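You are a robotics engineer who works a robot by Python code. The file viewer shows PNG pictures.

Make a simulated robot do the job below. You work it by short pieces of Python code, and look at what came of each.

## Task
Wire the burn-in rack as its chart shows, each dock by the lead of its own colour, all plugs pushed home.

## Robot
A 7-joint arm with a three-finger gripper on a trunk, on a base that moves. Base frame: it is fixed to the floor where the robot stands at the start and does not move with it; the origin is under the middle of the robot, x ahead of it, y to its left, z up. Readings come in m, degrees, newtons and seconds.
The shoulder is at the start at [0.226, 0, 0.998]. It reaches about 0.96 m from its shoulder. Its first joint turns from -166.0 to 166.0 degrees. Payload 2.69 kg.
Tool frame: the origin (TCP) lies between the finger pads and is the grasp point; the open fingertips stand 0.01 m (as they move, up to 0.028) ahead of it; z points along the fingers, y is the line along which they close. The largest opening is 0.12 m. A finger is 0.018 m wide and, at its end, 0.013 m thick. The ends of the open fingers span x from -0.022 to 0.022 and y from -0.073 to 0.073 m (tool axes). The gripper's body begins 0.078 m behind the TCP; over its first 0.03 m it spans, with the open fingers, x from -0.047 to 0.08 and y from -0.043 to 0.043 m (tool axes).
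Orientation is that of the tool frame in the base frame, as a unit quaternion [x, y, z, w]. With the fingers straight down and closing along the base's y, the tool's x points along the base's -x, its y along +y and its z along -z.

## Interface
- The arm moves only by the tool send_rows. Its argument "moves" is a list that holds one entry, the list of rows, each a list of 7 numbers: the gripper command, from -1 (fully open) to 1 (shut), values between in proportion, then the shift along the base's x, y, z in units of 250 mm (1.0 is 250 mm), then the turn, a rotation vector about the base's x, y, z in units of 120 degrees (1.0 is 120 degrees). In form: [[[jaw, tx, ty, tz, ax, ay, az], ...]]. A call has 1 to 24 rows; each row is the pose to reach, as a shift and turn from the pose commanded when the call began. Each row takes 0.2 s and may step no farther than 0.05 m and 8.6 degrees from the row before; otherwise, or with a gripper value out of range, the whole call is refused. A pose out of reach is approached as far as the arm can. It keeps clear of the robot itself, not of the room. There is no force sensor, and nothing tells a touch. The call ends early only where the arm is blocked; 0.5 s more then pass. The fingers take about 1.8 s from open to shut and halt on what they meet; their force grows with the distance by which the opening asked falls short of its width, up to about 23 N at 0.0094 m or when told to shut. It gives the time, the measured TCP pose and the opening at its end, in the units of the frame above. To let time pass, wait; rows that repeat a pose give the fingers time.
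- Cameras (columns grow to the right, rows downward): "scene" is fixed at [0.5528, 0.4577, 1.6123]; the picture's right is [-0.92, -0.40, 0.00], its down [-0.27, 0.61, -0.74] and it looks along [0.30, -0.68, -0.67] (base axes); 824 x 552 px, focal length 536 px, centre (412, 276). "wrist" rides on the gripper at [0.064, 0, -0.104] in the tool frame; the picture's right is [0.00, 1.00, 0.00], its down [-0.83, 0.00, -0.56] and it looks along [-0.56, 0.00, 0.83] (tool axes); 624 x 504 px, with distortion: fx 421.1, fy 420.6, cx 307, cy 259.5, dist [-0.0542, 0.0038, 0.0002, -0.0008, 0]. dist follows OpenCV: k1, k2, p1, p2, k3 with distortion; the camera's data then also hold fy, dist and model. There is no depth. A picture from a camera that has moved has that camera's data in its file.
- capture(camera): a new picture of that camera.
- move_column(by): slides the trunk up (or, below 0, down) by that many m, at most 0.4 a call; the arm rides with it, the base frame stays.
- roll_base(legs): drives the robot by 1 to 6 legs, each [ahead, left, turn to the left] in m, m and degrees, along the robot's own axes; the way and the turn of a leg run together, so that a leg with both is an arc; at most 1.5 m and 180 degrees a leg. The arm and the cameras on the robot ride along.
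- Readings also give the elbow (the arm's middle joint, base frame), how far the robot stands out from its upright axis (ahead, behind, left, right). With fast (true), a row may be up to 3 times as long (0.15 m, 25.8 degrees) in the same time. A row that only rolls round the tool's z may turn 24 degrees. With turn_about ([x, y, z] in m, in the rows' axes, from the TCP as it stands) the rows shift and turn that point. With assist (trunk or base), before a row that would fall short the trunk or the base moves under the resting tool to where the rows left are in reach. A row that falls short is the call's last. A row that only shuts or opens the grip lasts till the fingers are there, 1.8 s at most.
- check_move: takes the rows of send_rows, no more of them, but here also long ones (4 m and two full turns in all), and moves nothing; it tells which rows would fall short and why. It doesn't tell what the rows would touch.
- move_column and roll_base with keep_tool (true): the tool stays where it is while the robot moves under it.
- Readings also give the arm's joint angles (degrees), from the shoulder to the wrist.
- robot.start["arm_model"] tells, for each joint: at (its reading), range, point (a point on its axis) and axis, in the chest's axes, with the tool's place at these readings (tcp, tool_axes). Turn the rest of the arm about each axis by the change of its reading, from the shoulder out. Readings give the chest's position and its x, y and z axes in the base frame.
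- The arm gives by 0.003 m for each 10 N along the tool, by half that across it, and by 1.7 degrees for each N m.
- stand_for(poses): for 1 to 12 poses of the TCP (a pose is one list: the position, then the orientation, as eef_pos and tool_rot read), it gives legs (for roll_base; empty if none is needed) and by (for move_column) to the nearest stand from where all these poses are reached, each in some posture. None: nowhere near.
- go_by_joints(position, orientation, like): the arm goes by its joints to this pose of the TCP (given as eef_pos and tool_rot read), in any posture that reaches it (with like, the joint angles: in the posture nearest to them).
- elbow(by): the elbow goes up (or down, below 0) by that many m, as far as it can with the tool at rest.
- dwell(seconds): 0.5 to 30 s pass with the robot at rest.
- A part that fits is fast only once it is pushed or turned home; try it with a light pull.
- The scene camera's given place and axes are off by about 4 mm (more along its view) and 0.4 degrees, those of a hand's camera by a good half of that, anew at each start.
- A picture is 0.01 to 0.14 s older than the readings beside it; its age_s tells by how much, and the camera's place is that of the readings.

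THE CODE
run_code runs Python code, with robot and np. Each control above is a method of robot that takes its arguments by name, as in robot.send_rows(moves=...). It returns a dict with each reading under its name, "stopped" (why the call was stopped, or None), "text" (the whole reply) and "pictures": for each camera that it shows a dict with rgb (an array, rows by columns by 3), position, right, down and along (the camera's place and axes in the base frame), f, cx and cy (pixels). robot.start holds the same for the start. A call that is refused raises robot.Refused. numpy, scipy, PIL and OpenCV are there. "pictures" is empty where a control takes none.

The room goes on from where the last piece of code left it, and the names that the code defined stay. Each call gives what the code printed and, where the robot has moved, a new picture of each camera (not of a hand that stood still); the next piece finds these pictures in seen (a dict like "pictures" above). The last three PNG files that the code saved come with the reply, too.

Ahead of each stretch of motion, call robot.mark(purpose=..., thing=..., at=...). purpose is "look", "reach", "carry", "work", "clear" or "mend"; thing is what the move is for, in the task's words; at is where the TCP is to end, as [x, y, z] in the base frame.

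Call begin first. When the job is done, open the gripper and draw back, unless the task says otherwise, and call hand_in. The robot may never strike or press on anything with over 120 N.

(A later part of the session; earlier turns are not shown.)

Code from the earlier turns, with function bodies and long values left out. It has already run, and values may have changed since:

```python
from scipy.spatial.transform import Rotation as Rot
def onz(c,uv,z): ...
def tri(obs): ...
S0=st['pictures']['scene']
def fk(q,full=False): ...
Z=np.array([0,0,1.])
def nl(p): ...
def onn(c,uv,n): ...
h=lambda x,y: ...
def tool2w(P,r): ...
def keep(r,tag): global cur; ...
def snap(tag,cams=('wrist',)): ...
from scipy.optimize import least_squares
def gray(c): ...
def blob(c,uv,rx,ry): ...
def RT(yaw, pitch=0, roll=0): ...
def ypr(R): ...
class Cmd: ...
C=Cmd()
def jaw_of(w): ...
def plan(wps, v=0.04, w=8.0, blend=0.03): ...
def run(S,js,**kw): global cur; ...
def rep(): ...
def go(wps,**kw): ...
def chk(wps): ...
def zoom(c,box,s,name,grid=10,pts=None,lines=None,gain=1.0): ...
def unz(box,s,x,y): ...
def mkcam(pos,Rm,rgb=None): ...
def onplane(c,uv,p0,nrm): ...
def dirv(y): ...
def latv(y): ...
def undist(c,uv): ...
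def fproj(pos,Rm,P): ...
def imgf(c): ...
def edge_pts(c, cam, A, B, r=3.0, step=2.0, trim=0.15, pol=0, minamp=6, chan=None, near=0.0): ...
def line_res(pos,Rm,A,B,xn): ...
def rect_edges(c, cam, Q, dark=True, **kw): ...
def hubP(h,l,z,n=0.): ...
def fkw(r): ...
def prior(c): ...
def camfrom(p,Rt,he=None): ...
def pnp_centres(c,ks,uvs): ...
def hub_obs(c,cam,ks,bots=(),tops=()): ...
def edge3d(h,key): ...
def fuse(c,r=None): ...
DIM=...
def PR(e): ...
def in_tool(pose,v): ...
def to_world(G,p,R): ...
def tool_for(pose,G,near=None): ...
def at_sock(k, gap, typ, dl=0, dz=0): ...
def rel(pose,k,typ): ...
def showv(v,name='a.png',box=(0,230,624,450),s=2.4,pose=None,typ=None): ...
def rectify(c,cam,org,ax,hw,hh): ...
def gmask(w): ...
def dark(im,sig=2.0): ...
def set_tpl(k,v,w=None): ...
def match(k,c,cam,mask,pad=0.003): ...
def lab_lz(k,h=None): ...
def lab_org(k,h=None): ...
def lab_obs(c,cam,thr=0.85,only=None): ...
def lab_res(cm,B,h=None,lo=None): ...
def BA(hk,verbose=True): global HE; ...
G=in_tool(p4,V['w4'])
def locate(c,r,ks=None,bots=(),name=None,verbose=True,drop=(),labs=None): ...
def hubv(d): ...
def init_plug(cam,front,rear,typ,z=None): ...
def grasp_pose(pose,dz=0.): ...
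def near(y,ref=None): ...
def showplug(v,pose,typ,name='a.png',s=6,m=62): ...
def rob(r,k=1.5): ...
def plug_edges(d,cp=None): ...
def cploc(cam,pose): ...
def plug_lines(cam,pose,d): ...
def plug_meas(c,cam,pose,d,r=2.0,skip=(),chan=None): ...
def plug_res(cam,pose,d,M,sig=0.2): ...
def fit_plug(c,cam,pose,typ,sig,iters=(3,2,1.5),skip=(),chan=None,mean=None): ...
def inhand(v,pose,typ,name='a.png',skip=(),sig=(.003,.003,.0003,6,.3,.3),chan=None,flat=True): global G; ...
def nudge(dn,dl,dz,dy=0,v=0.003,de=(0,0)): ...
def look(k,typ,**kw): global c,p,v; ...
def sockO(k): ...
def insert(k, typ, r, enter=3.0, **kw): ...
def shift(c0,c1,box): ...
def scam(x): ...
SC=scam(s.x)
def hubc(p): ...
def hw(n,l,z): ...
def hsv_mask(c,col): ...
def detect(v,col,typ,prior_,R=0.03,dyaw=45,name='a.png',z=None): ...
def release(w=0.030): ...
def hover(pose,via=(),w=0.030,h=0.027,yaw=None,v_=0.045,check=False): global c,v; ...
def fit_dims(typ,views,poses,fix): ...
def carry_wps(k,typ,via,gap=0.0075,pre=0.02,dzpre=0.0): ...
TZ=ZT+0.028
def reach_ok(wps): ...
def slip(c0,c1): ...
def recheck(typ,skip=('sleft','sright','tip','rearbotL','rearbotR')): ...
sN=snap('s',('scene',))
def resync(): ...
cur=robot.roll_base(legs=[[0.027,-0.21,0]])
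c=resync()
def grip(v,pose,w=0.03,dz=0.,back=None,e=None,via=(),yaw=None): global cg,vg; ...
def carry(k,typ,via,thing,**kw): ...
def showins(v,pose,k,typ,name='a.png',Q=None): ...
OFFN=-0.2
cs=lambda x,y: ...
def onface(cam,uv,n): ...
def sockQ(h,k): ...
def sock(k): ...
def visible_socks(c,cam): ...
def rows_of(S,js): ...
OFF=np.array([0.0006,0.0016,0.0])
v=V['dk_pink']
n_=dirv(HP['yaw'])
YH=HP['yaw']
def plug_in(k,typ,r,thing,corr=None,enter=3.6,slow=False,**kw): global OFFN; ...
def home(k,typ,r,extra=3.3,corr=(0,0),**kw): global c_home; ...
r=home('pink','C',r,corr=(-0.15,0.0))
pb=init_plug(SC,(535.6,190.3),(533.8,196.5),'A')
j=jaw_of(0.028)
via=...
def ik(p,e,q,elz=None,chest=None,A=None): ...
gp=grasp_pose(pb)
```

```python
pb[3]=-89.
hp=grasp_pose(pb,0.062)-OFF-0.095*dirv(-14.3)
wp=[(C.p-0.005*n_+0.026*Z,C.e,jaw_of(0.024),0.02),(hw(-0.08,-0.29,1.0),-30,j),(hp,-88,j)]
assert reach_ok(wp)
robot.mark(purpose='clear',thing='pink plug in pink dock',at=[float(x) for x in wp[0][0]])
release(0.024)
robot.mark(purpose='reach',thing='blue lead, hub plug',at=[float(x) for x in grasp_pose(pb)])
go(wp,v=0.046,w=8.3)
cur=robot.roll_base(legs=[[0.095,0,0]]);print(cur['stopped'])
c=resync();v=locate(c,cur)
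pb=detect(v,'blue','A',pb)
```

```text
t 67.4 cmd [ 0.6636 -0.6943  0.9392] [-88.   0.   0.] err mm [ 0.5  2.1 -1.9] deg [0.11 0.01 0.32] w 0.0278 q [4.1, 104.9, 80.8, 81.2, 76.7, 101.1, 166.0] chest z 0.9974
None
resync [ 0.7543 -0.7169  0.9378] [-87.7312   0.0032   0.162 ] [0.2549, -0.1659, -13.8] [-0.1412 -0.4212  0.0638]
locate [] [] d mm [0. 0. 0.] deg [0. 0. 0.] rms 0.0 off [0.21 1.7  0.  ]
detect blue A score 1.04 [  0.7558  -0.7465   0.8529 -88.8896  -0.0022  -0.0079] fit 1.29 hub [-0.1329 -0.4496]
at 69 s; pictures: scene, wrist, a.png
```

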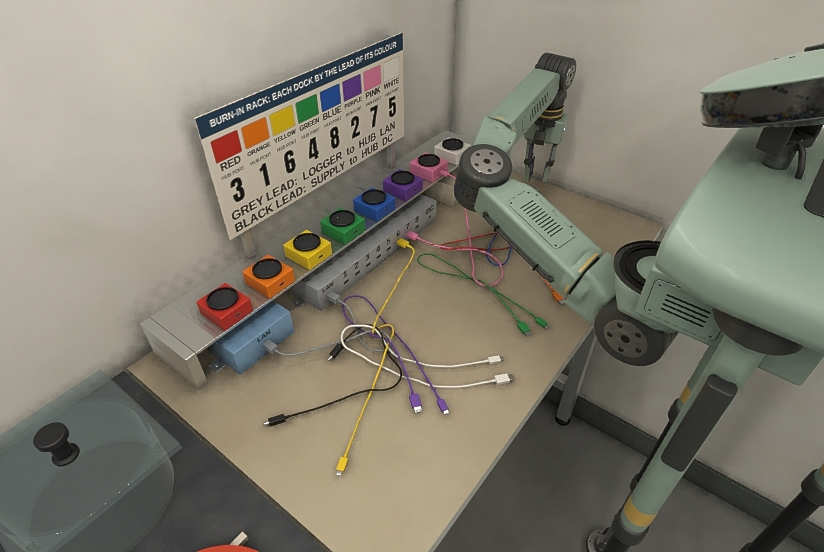

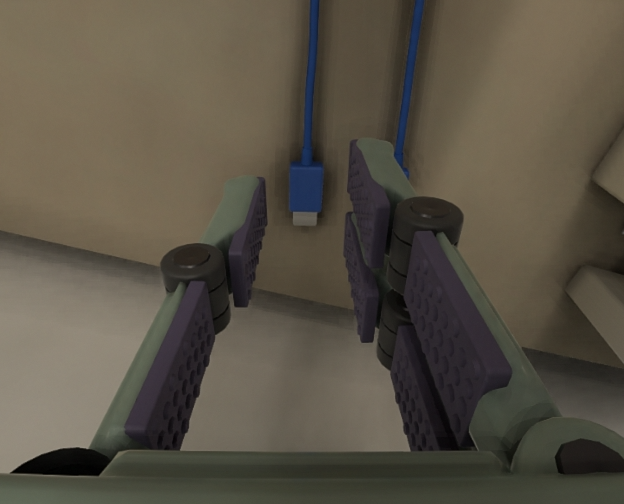

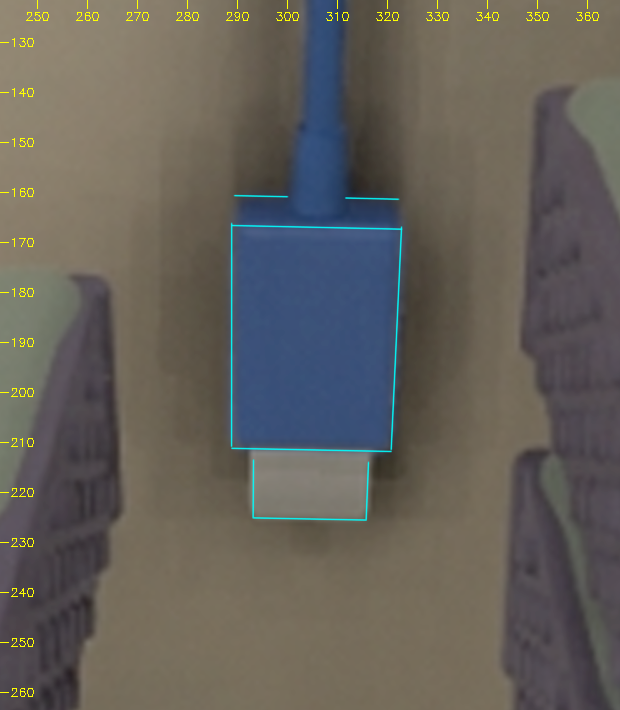

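```python
BACK=0.0242
grip(v,pb,0.028);ph=inhand(vg,pb,'A','b.png')
if 22.6<-G[0][0]*1e3<26.5 and abs(cur['gripper_width']-0.016)<0.0008:
    r=carry('8','A',[(C.p+[0,0.008,0.035],C.e,1,0.025),(hw(-0.135,-0.33,TZ+0.07),-55,1),(hw(-0.125,-0.17,TZ+0.06),-18,1),(hw(-0.085,-0.125,TZ+0.035),YH,1,0.03)],'blue lead, hub plug to port 8',name='b8')
```

```text
t 70.9 cmd [ 0.7547 -0.7239  0.8772] [-88.8896   0.       0.    ] err mm [2.1 1.8 1.2] deg [0.19 0.08 0.24] w 0.0161 q [4.1, 100.4, 84.5, 83.6, 80.5, 96.5, 165.9] chest z 0.9972
locate [] [] d mm [0. 0. 0.] deg [0. 0. 0.] rms 0.0 off [1.15 1.84 1.24]
in hand [-24.34  -0.38  25.43] ypr [-0.61 -0.29 -0.23] z 0.00444 fit 1.42
t 74.7 cmd [ 0.9227 -0.4486  0.8993] [-13.0166   0.       0.    ] err mm [ 1.   3.4 -0.6] deg [0.05 0.06 0.47] w 0.0161 q [-38.6, 103.0, 81.0, 99.2, 75.9, 96.9, 116.4] chest z 0.9972
locate ['5', '8'] ['5', '8'] d mm [-0.5  -0.52  0.26] deg [-0.06 -0.01  0.08] rms 0.88 off [ 0.45  2.33 -0.07]
gap,lat,vert,yaw,pitch,roll [ 7.35  0.78 -0.2   0.12 -0.21  0.18]
at 75 s; pictures: scene, wrist, b.png, a.png
```

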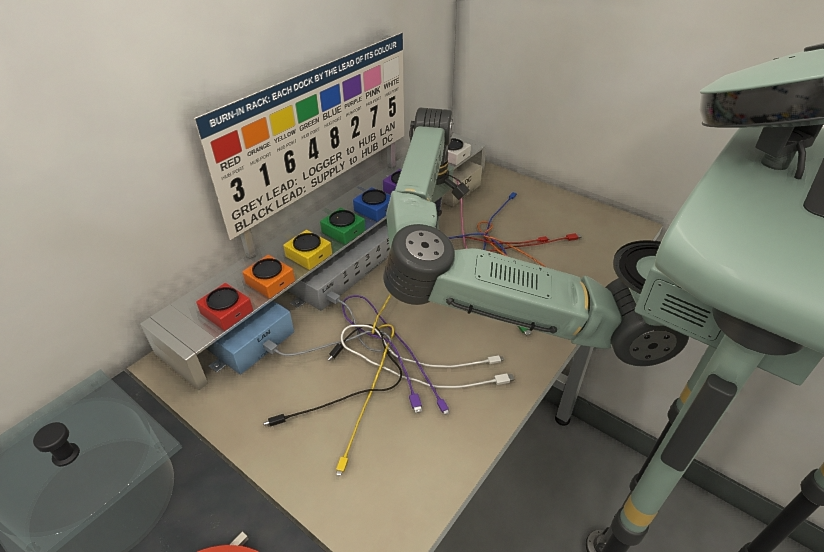

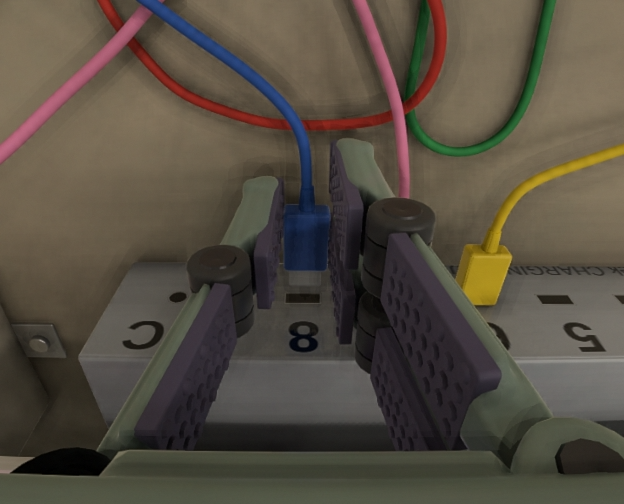

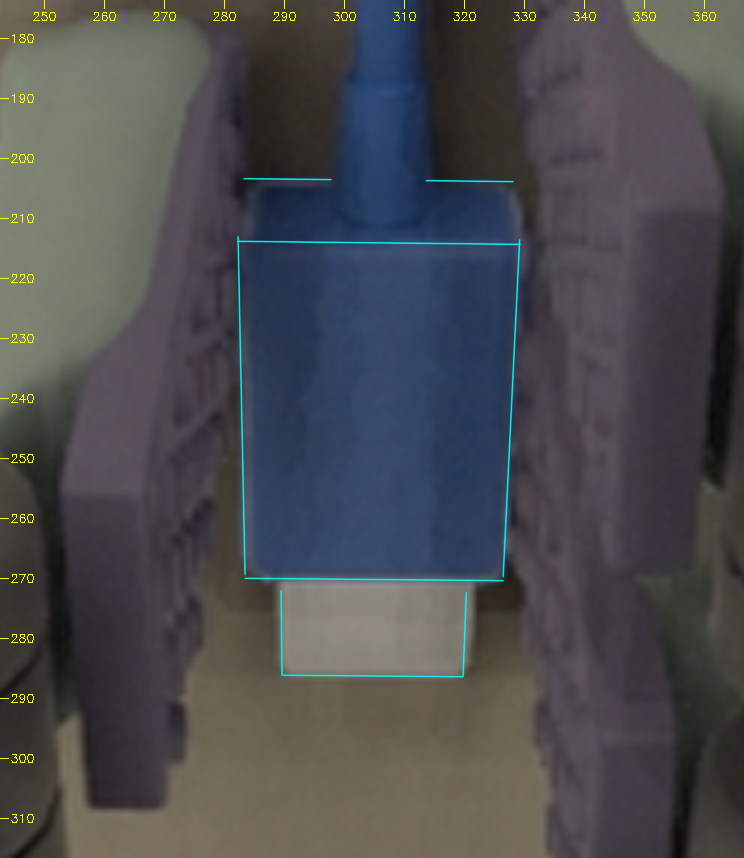

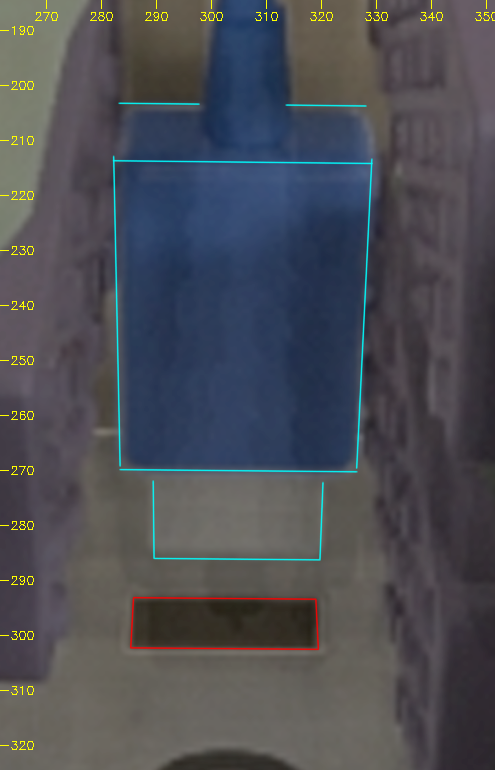

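```python
def plug_in(k,typ,r,thing,corr=None,enter=3.6,slow=False,**kw):
    global OFFN
    if thing: robot.mark(purpose='work',thing=thing,at=[float(x) for x in C.p+(r[0]*1e-3+DIM[typ]['sl'])*n_])
    r=r.copy();OFFN=hubv(v['p']-C.p)[0]*1e3-(0 if slow else 0.6)
    if corr is not None: r[1:3]=corr
    r=insert(k,typ,r,enter=enter+(0 if slow else 0.4),drop=[(k,i) for i in range(4)],**kw)
    if r[0]<-1.25 and abs(r[1])<0.9 and abs(r[2]-0.5)<0.9: r=home(k,typ,r,corr=(r[1]*0.6,0),**kw)
    else: print('DID NOT ENTER')
    return r
r=plug_in('8','A',r,'blue plug into hub port 8',corr=(0.95,-0.3),enter=3.3)
```

```text
t 76.0 cmd [ 0.9336 -0.4522  0.8996] [-13.1021   0.       0.    ] err mm [-1.   3.2  0.8] deg [ 0.02 -0.29  0.54] w 0.0161 q [-37.4, 103.0, 81.4, 96.8, 76.0, 97.4, 117.7] chest z 0.9972
locate ['5'] ['5', '6', '8'] d mm [-0.97 -0.24  0.22] deg [-0.08  0.    0.04] rms 0.83 off [-2.55  1.95  0.96]
gap,lat,vert,yaw,pitch,roll [-0.94 -0.62  0.93 -0.03 -0.57  0.23]
DID NOT ENTER
at 76 s; pictures: scene, wrist, a.png
```

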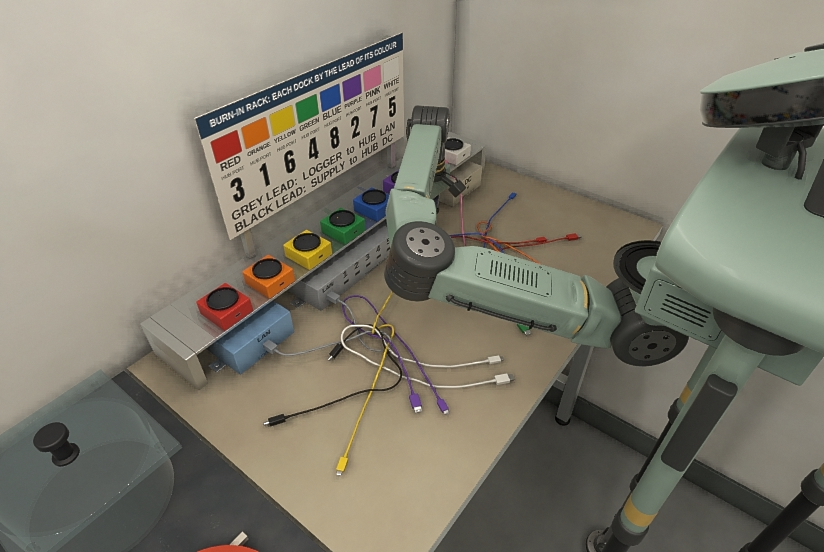

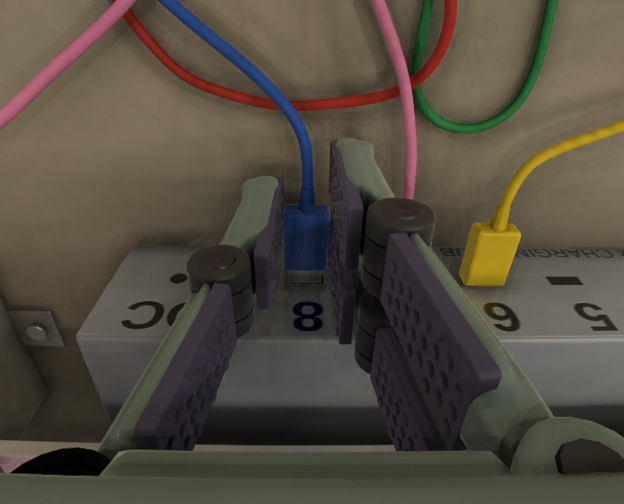

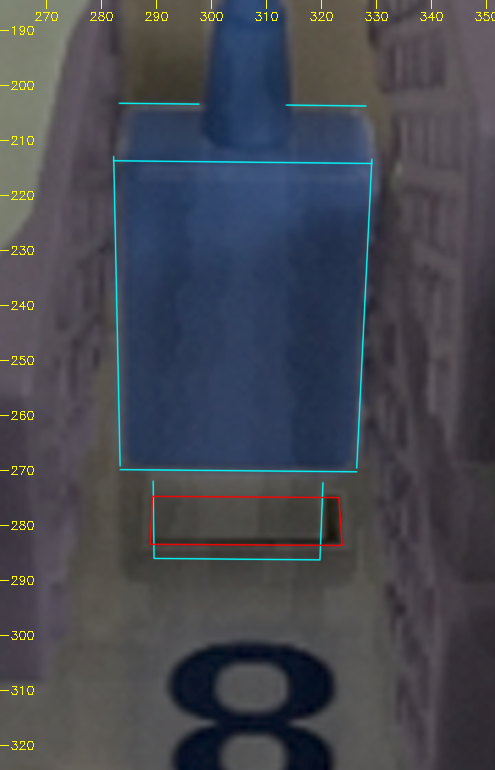

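```python
nudge(1.0,0.55,0.3,v=0.002);r=look('8','A',drop=[('8',i) for i in range(4)])
if r[0]<-1.8: r=home('8','A',r,corr=((r[1]+0.15)*0.5,0))
```

```text
t 76.5 cmd [ 0.9347 -0.4519  0.8999] [-13.1021   0.       0.    ] err mm [-0.8  4.2 -0.3] deg [ 0.13 -0.29  0.54] w 0.0161 q [-37.3, 103.0, 81.5, 96.4, 75.9, 97.5, 117.9] chest z 0.9972
locate ['5'] ['5', '6', '8'] d mm [-1.02 -0.33  0.54] deg [-0.01  0.   -0.01] rms 0.74 off [-2.11  1.81  0.58]
gap,lat,vert,yaw,pitch,roll [-2.37 -0.13  0.84  0.04 -0.59  0.29]
t 77.4 cmd [ 0.9418 -0.4536  0.8999] [-13.1021   0.       0.    ] err mm [-2.7  3.8  0.5] deg [ 0.01 -0.63  0.5 ] w 0.0161 q [-36.7, 102.9, 81.7, 95.1, 76.0, 97.6, 118.8] chest z 0.9972
locate ['5'] ['5', '6', '8', 'DC'] d mm [-0.5   0.02  0.8 ] deg [-0.03 -0.03  0.02] rms 0.81 off [-4.14  1.94  0.72]
gap,lat,vert,yaw,pitch,roll [-7.47 -0.09  0.8  -0.06 -0.9   0.24]
press 27 N; shoulder gap 0.55
NOT HOME
at 77 s; pictures: scene, wrist, a.png
```

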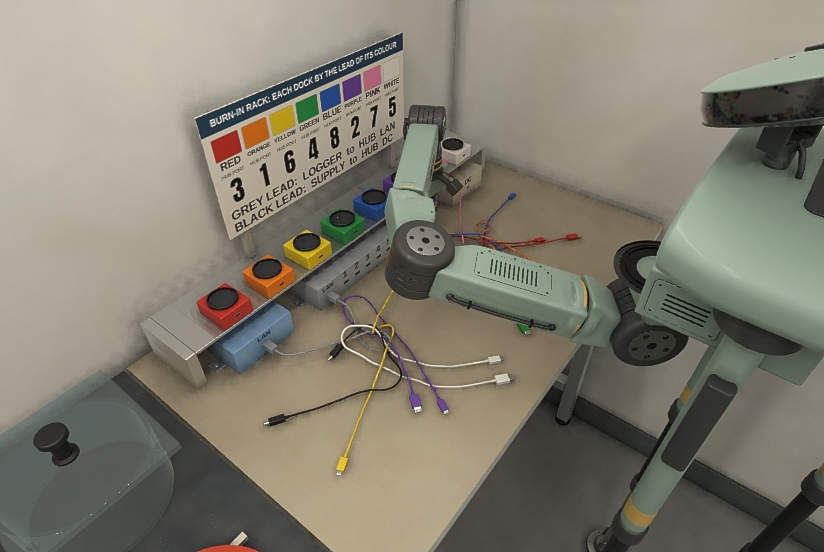

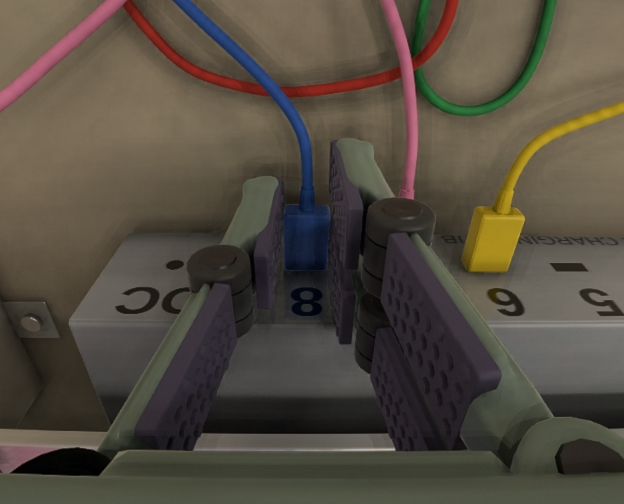

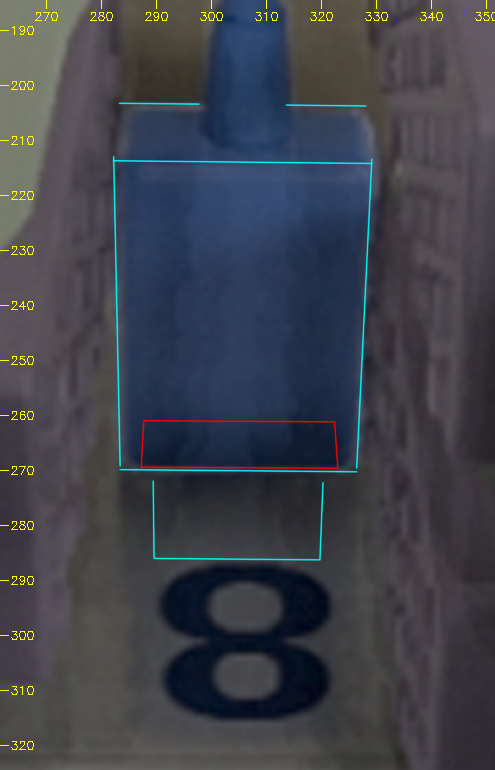

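```python
def pull(k,typ,**kw):
    lag=hubv(v['p']-C.p)[0]*1e3-OFFN
    nudge(lag-1.0,0,0,v=0.004);r2=look(k,typ,**kw);print('pull',round((hubv(v['p']-C.p)[0]*1e3-OFFN)/0.15),'N; shoulder gap',round(r2[0]+DIM[typ]['sl']*1e3-0.72*r2[2],2));return r2
print('slip since grip',shift(cg,c,(290,198,322,225)))
r=pull('8','A')
def prof(c_,x0=292,x1=320,y0=258,y1=296): return np.round(c_['rgb'][y0:y1,x0:x1].astype(float).mean(1))
pr=prof(c);print([(258+i,int(a[2]-a[0])) for i,a in enumerate(pr[:18])])
```

```text
slip since grip [ 0.532  -0.4035]
t 78.0 cmd [ 0.9369 -0.4524  0.8999] [-13.1021   0.       0.    ] err mm [2.  2.7 0.2] deg [0.13 0.07 0.35] w 0.0161 q [-37.1, 103.0, 81.5, 95.9, 76.4, 97.2, 118.3] chest z 0.9982
locate ['5'] ['5', '6', '8', 'DC'] d mm [-0.57 -0.23 -0.04] deg [ 0.06  0.01 -0.02] rms 1.05 off [0.92 1.91 0.43]
gap,lat,vert,yaw,pitch,roll [-7.84 -0.1   0.89  0.03 -0.24  0.18]
pull 7 N; shoulder gap 0.12
[(258, 31), (259, 30), (260, 28), (261, 27), (262, 26), (263, 24), (264, 23), (265, 22), (266, 22), (267, 21), (268, 20), (269, 19), (270, 14), (271, 10), (272, 6), (273, 5), (274, 5), (275, 5)]
at 78 s; pictures: scene, wrist, a.png
```

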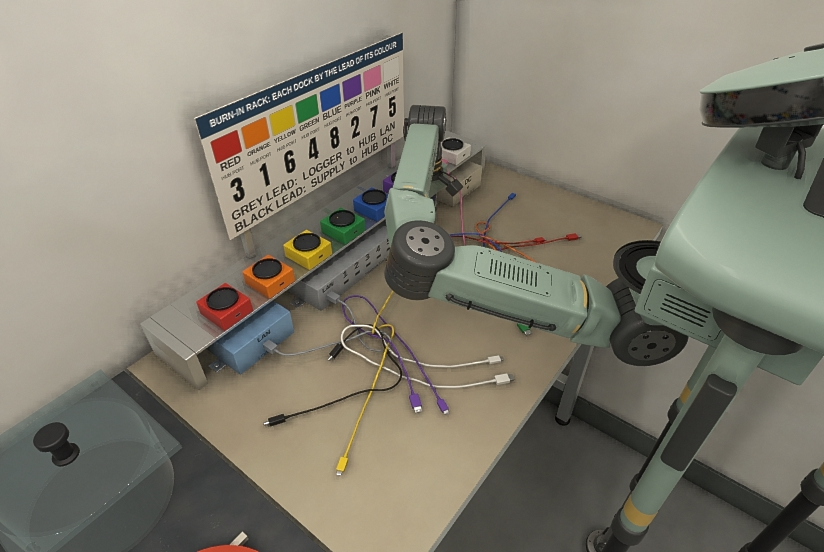

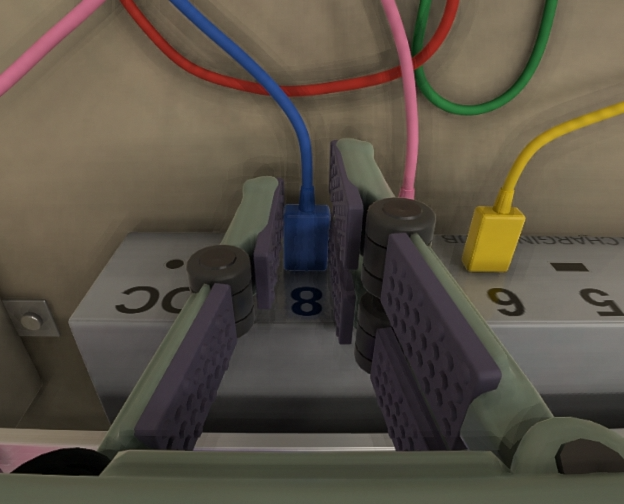

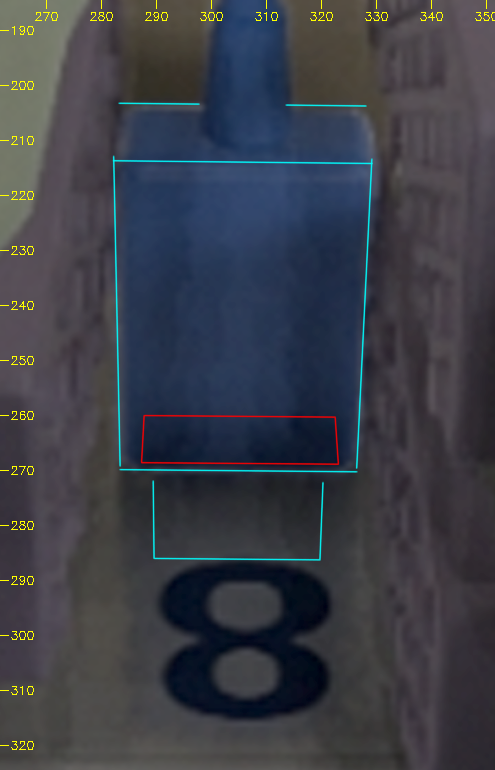

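```python
OFF=np.array([0.0008,0.0020,0.0])
DIM['D']=dict(L=0.026,W=0.011,H=0.011,sl=0.009,sw=0.0055,sh=0.0055)
pk=init_plug(SC,(268,420.6),(284,416.3),'D');print(pk,hubc(pk))
def leave(w=0.022,what='plug'):
    wp=(C.p-0.004*n_+0.026*Z,C.e.copy(),jaw_of(w),0.02)
    robot.mark(purpose='clear',thing=what,at=[float(x) for x in wp[0]]);release(w);return wp
def reach(pose,via,thing,w=0.028,h=0.04,yaw=None,**kw):
    global c,v
    y=pose[3] if yaw is None else yaw;hp=grasp_pose(pose,h)-OFF;j=jaw_of(w)
    wp=list(via)+[(hp+[0,0,0.014],y,j),(hp,y,j,0.02)]
    if not reach_ok(wp): raise SystemExit
    robot.mark(purpose='reach',thing=thing,at=[float(x) for x in grasp_pose(pose)])
    S,js=plan(wp,v=0.046,w=8.3)
    if len(S)>24: S,js=plan(wp,v=0.046,w=15);run(S,js,fast=True)
    else: run(S,js)
    rep();c=snap('hover');v=locate(c,cur)
w0=leave(0.022,'blue plug in hub port 8')
reach(pk,[w0,(hw(-0.075,-0.06,0.95),YH,jaw_of(0.026)),(hw(-0.13,0.3,0.95),20,jaw_of(0.026))],'black lead, first plug',w=0.026)
pk=detect(v,'black','D',pk);vh=v
```

```text
[ 0.9776  0.1056  0.8543 42.4495  0.      0.    ] [-0.118   0.4308 -0.0197]
t 82.3 cmd [0.959  0.0873 0.9172] [42.4495  0.      0.    ] err mm [0.3 2.8 1.6] deg [ 0.11 -0.13  0.3 ] w 0.026 q [-87.9, 104.5, 83.8, 79.5, 76.7, 98.8, 129.9] chest z 0.9983
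locate [] [] d mm [0. 0. 0.] deg [0. 0. 0.] rms 0.0 off [0.53 2.82 1.72]
detect black D score 1.0 [ 0.9775  0.1056  0.854  44.6918 -0.1498  0.0135] fit 2.56 hub [-0.1181  0.4308]
at 82 s; pictures: scene, wrist, a.png
```

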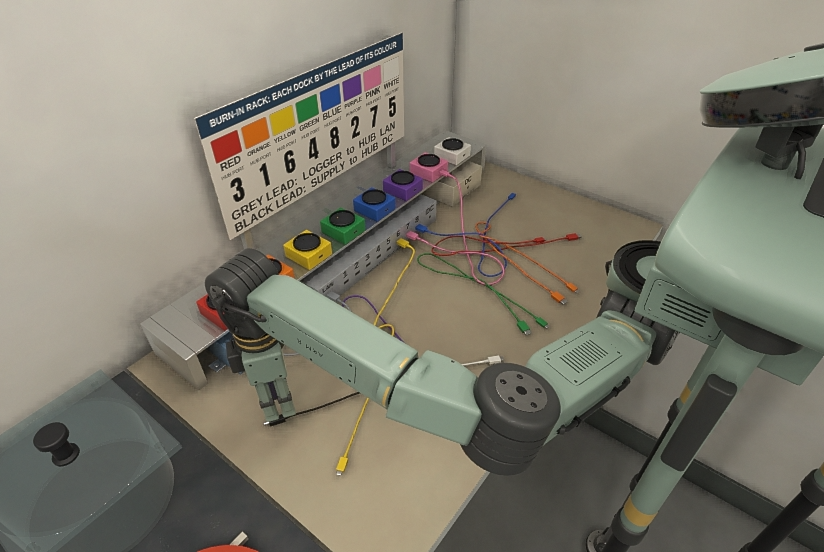

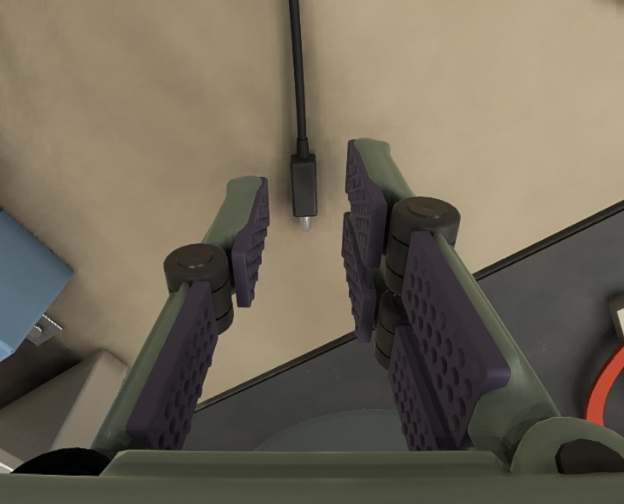

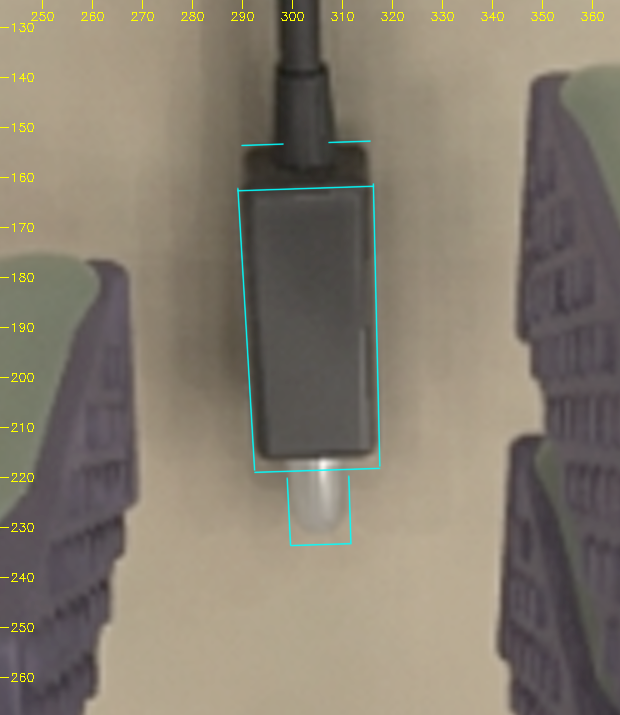

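```python
DIM['D']=dict(L=0.0248,W=0.0101,H=0.0098,sl=0.0095,sw=0.0054,sh=0.0002)
_pm=plug_meas
def plug_meas(c,cam,pose,d,r=2.0,skip=(),chan=None):
    return _pm(c,cam,pose,d,r,tuple(skip)+(('tip',) if d['sh']<0.001 else ()),chan)
pk=detect(v,'black','D',pk,name=None)
grip(v,pk,0.026,dz=0.0003);ph=inhand(vg,pk,'D',None)
d,ps=fit_dims('D',[vh,vg],[pk,ph],dict(sh=0.00001,H=0.0003,sl=0.00001))
DIM['D']={k:float(x) for k,x in d.items()};ph=inhand(vg,ps[1],'D')
```

```text
detect black D score 0.97 [ 0.9767  0.1048  0.8538 44.9947 -0.136  -0.0126] fit 2.2 hub [-0.1186  0.4298]
t 84.2 cmd [0.9586 0.0854 0.8766] [44.9947  0.      0.    ] err mm [1.8 3.  2.1] deg [0.14 0.3  0.12] w 0.0111 q [-88.9, 101.6, 86.1, 83.0, 79.2, 95.1, 125.9] chest z 0.9983
locate [] [] d mm [0. 0. 0.] deg [0. 0. 0.] rms 0.0 off [0.5  2.98 1.42]
in hand [-23.66  -0.03  23.84] ypr [-0.22 -0.29 -0.15] z 0.00574 fit 1.8
{'L': np.float64(25.23), 'W': np.float64(10.64), 'H': np.float64(10.05), 'sl': np.float64(9.5), 'sw': np.float64(5.13), 'sh': np.float64(0.2)} [np.float64(0.00535), np.float64(0.0053)]
in hand [-24.24  -0.37  24.33] ypr [-1.16 -0.32 -0.21] z 0.00526 fit 1.71
at 84 s; pictures: scene, wrist, a.png
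```

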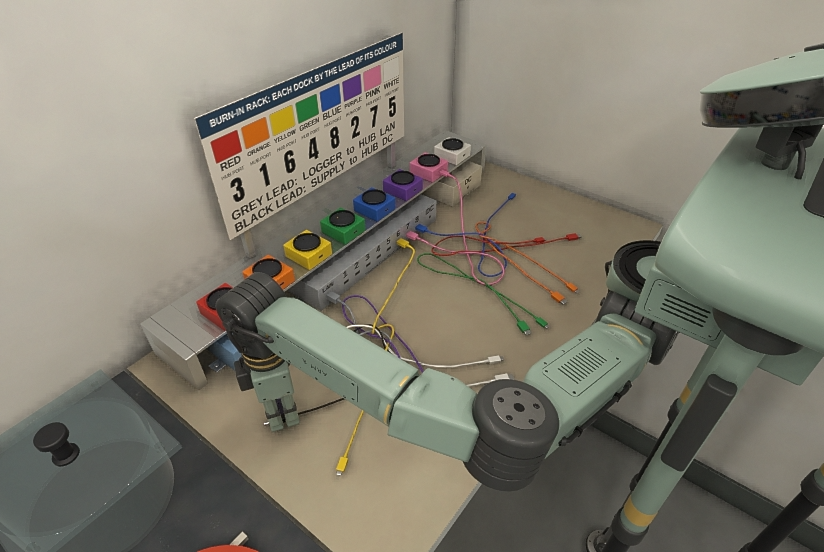

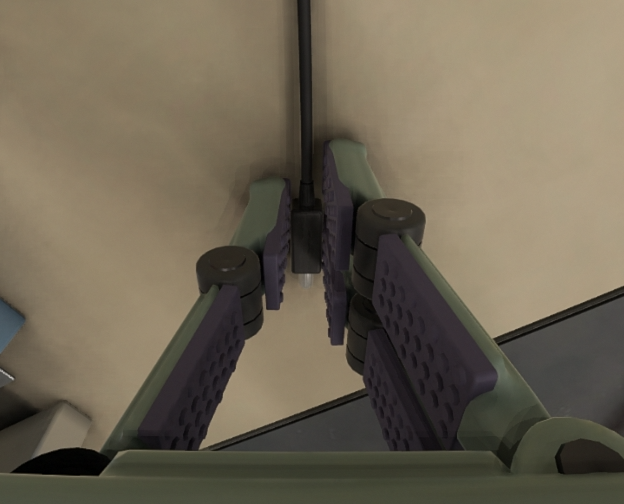

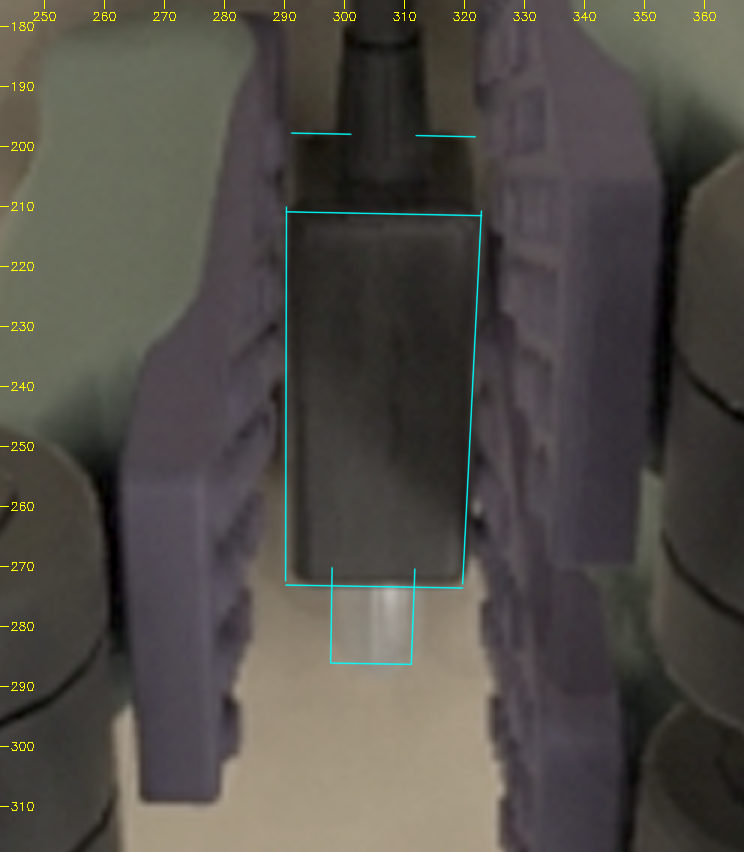

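```python
DIM['D'].update(W=0.0106,H=0.0106,L=0.0252,sw=0.0055)
ph=inhand(vg,ps[1],'D',None,skip=('sleft','sright'))
pl=onz(SC,[(286,416),(320,403),(360,390),(385,389),(398,380),(400,368),(386,350),(382,335),(370,324),(358,327),(343,342)],0.855)
print(np.round(np.cumsum(np.linalg.norm(np.diff(pl,axis=0),axis=1)),3),[np.round(hubc(q)[:2],3) for q in pl[5:]])
wp=[(hw(-0.16,0.41,TZ+0.035),60,1,0.025),(hw(-0.29,0.40,TZ+0.055),110,1,0.035),(hw(-0.41,0.385,TZ+0.07),125,1,0.025),(hw(-0.465,0.42,TZ+0.17),125,1,0.02)]
assert reach_ok(wp)
robot.mark(purpose='carry',thing='black lead, drawn out of the bunch',at=[float(x) for x in wp[-1][0]])
go(wp)
sN=snap('s',('scene',));zoom(sN,(250,270,520,490),4,'a.png',grid=20)
```

```text
in hand [-24.28   0.16  24.43] ypr [ 0.34 -0.34 -0.12] z 0.00516 fit 1.61
[0.058 0.128 0.171 0.2   0.226 0.276 0.313 0.351 0.375 0.42 ] [array([-0.217,  0.214]), array([-0.171,  0.197]), array([-0.141,  0.174]), array([-0.104,  0.166]), array([-0.091,  0.186]), array([-0.095,  0.231])]
would fall short: row 9, 10, 11, 12, 13, 14, 15, 16, 17, 18 (row 9: the arm would meet the robot's body; short by 0.012 m and 2.0 degrees; another posture of the arm reaches the last pose; with assist the robot looks for a place from which the rows are in reach)
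Traceback (most recent call last):
  File "code64", line 7, in <module>
    assert reach_ok(wp)
           ~~~~~~~~^^^^
AssertionError
at 84 s; pictures: scene, wrist
```

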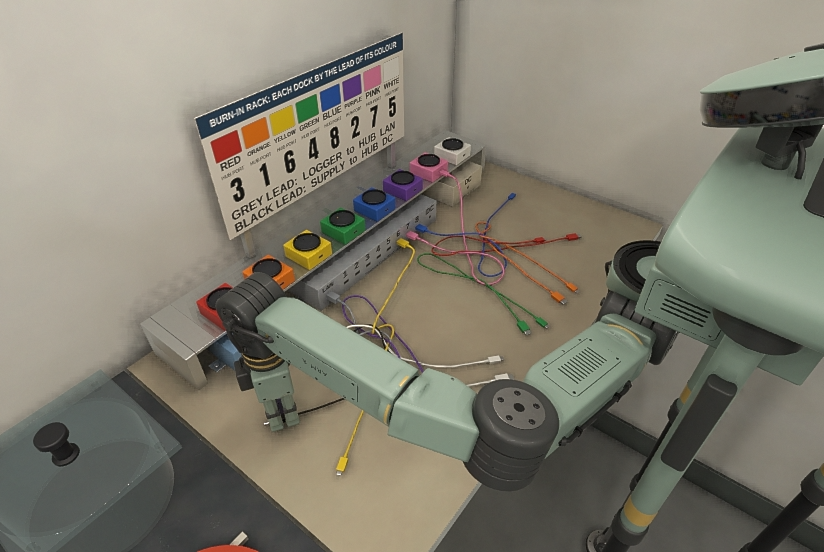

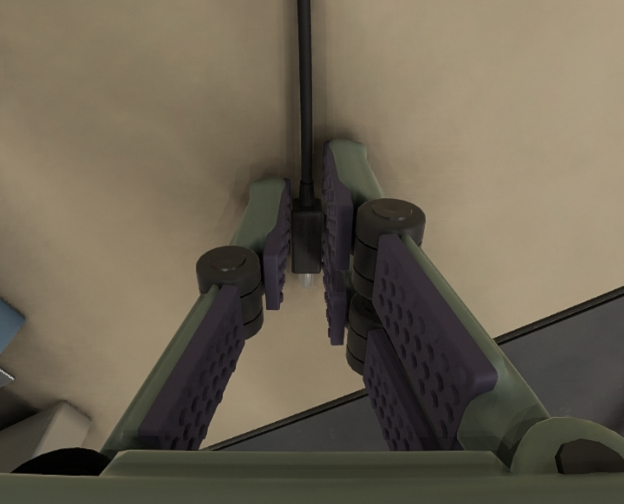

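```python
wp=[(hw(-0.16,0.41,TZ+0.035),60,1,0.025),(hw(-0.275,0.385,TZ+0.075),120,1,0.035)]
assert reach_ok(wp)
robot.mark(purpose='carry',thing='black lead, drawn out of the bunch',at=[float(x) for x in hw(-0.525,0.385,TZ+0.075)])
go(wp)
cur=robot.roll_base(legs=[[-0.25,0,0]]);print(cur['stopped']);c=resync()
sN=snap('s',('scene',));zoom(sN,(250,270,560,520),3.6,'a.png',grid=20)
```

```text
t 86.9 cmd [0.8142 0.0981 0.9516] [120.   0.   0.] err mm [1.4 1.2 1.4] deg [0.41 0.28 0.43] w 0.0111 q [-112.4, 110.5, 77.8, 102.3, 67.2, 97.3, 52.0] chest z 0.9993
None
resync [0.5741 0.1571 0.953 ] [120.154    0.2828   0.4271] [0.0167, -0.106, -14.0] [-0.5223  0.3858  0.0789]
at 90 s; pictures: scene, wrist, a.png
```

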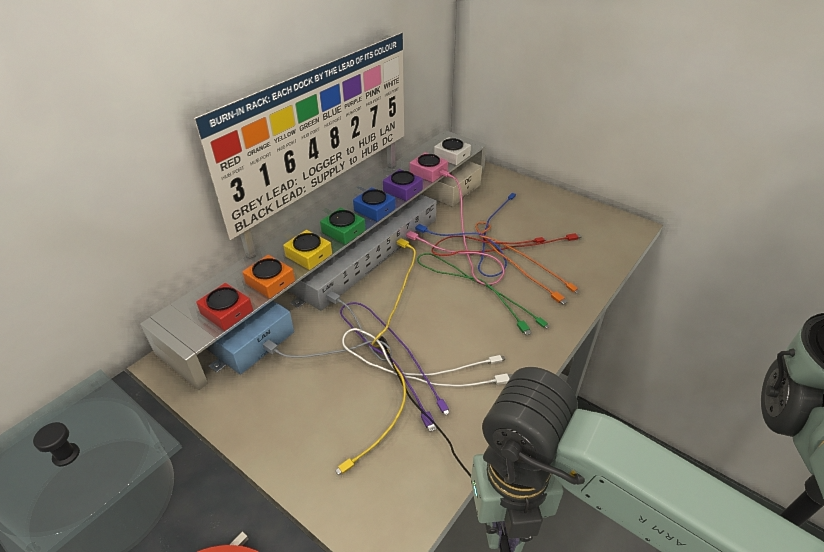

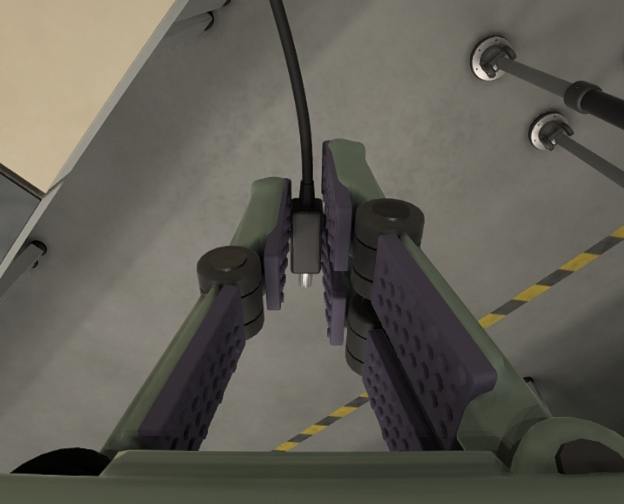

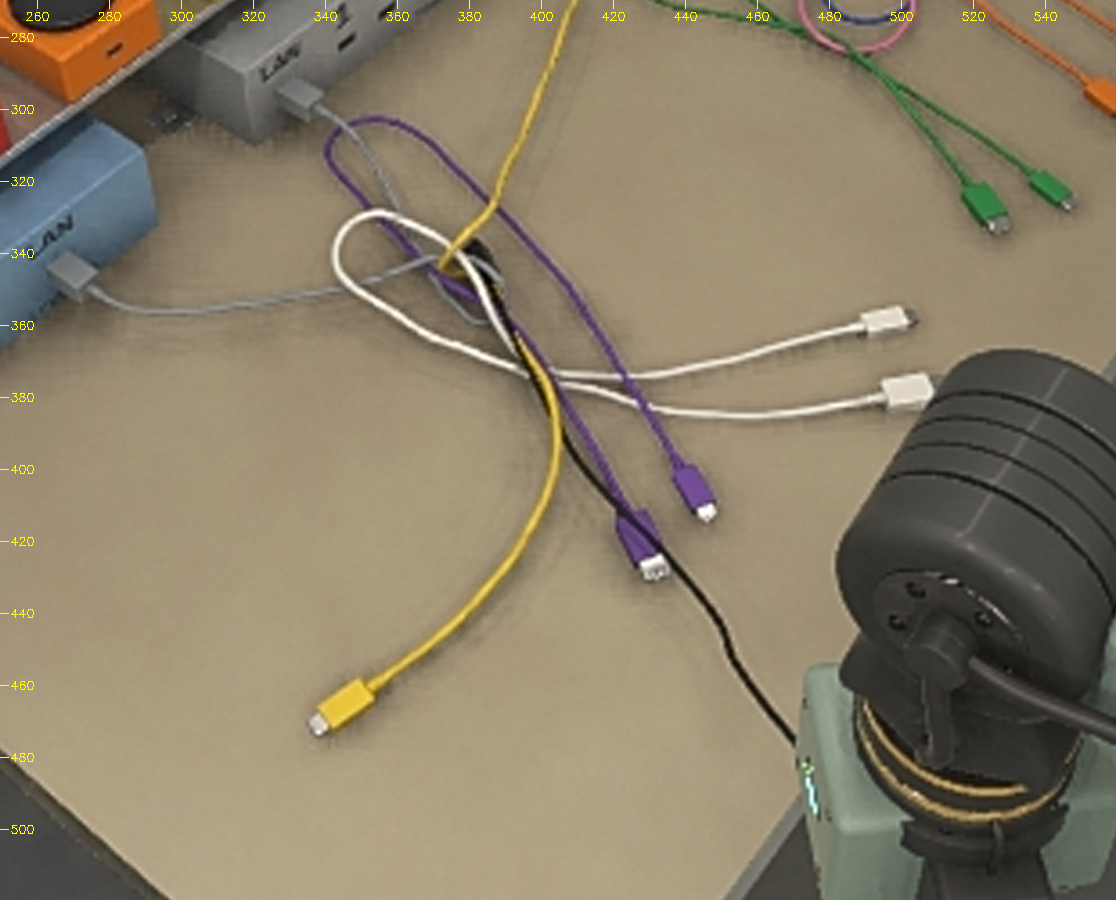

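```python
ims=[snap('s',('scene',))['rgb'].astype(float) for _ in range(3)]
zoom(np.uint8(np.mean(ims,0)),(335,310,425,400),11,'a.png',grid=10,gain=1.2)
```

```text
at 90 s; pictures: a.png
```

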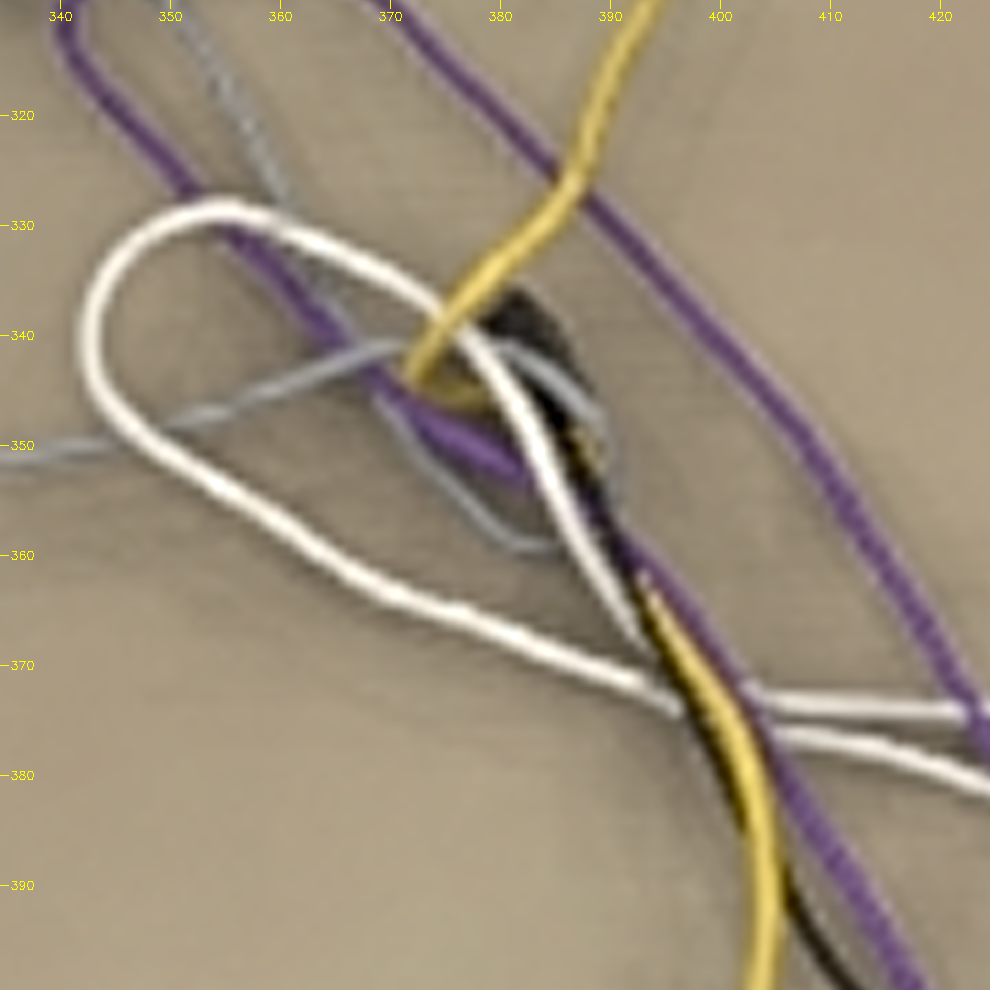

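```python
wp=[(hw(-0.555,0.46,TZ+0.085),125,1,0.02),(hw(-0.575,0.555,TZ+0.10),125,1,0.02)]
assert reach_ok(wp)
robot.mark(purpose='carry',thing='black lead, drawn out of the bunch',at=[float(x) for x in wp[-1][0]])
go(wp)
sN=snap('s',('scene',));zoom(sN,(290,280,520,520),4.2,'a.png',grid=20)
```

```text
t 92.3 cmd [0.5627 0.334  0.9766] [125.   0.   0.] err mm [0.7 0.4 1.5] deg [0.07 0.41 0.21] w 0.0111 q [-106.8, 107.9, 80.7, 68.8, 76.5, 105.0, 75.5] chest z 0.9966
at 92 s; pictures: scene, wrist, a.png
```

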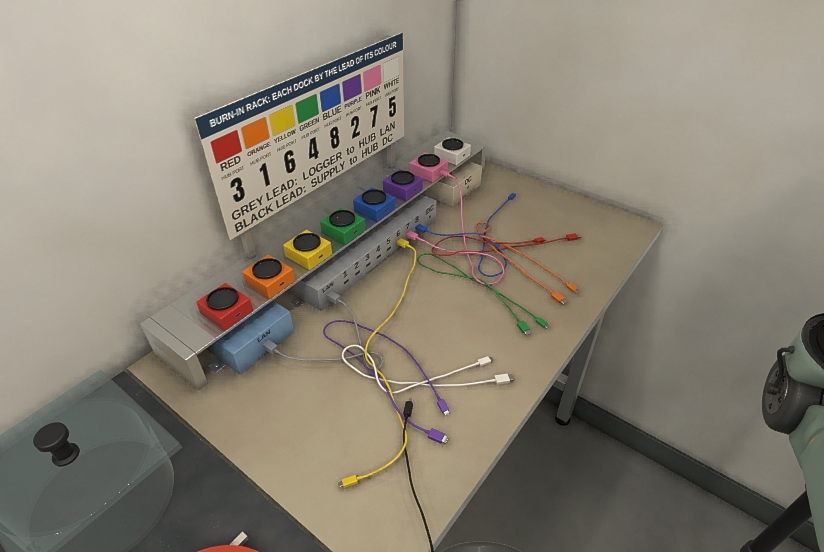

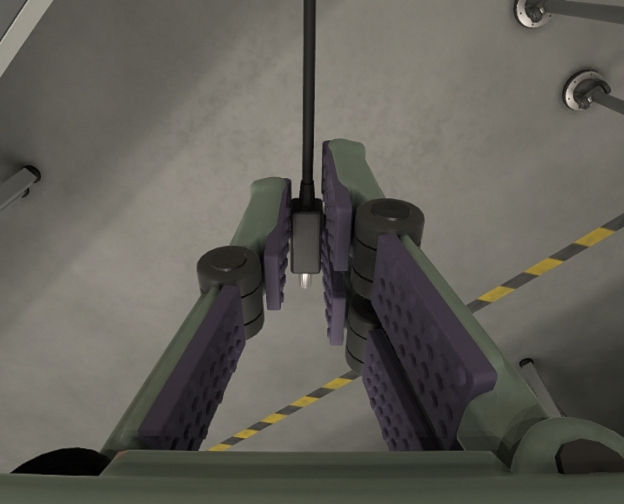

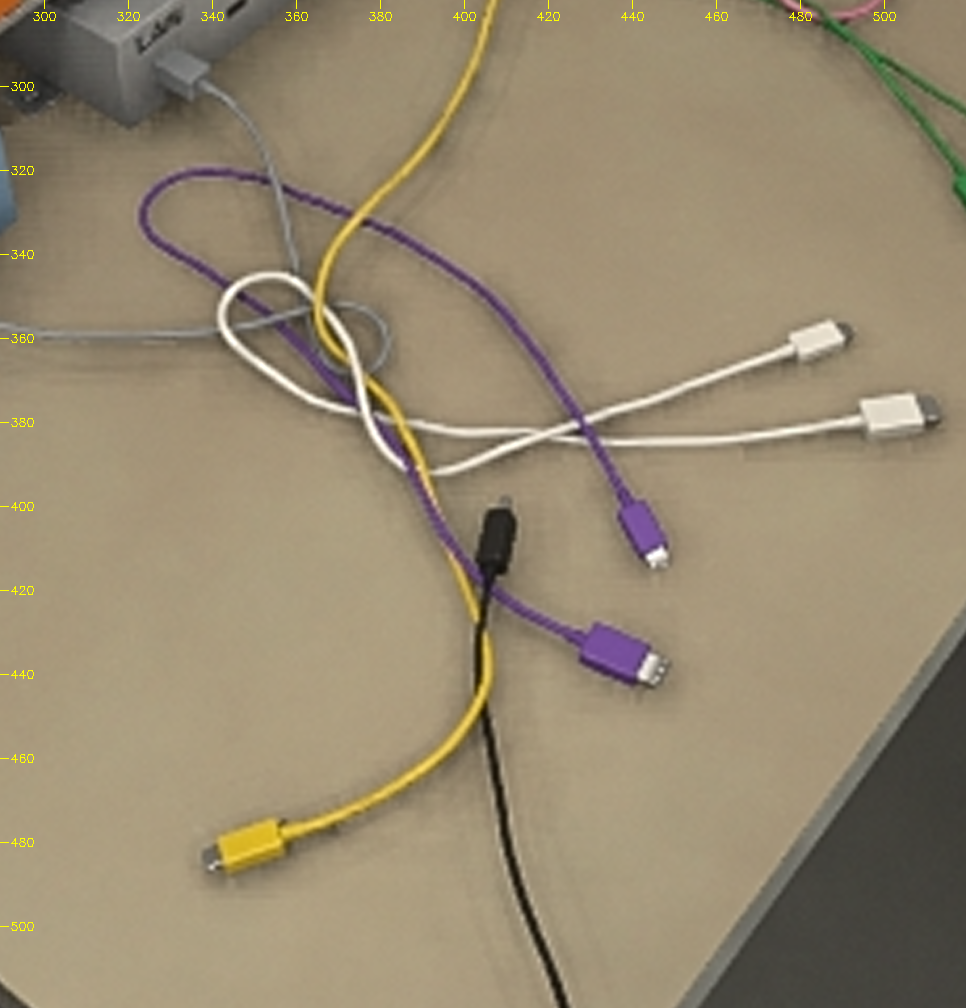

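```python
wp=[(hw(-0.59,0.585,TZ+0.16),[110,10,0],1,0.025),(hw(-0.585,0.58,TZ+0.27),[80,28,0],1,0.03)]
assert reach_ok(wp)
go(wp)
sN=snap('s',('scene',));zoom(sN,(310,350,500,550),4,'a.png',grid=20)
```

```text
t 95.3 cmd [0.5588 0.3606 1.1466] [80. 28.  0.] err mm [-0.   1.7 -1.3] deg [0.13 0.38 0.66] w 0.0111 q [-105.2, 111.7, 60.4, 70.9, 104.9, 111.2, 123.4] chest z 0.997
at 95 s; pictures: scene, wrist, a.png
```

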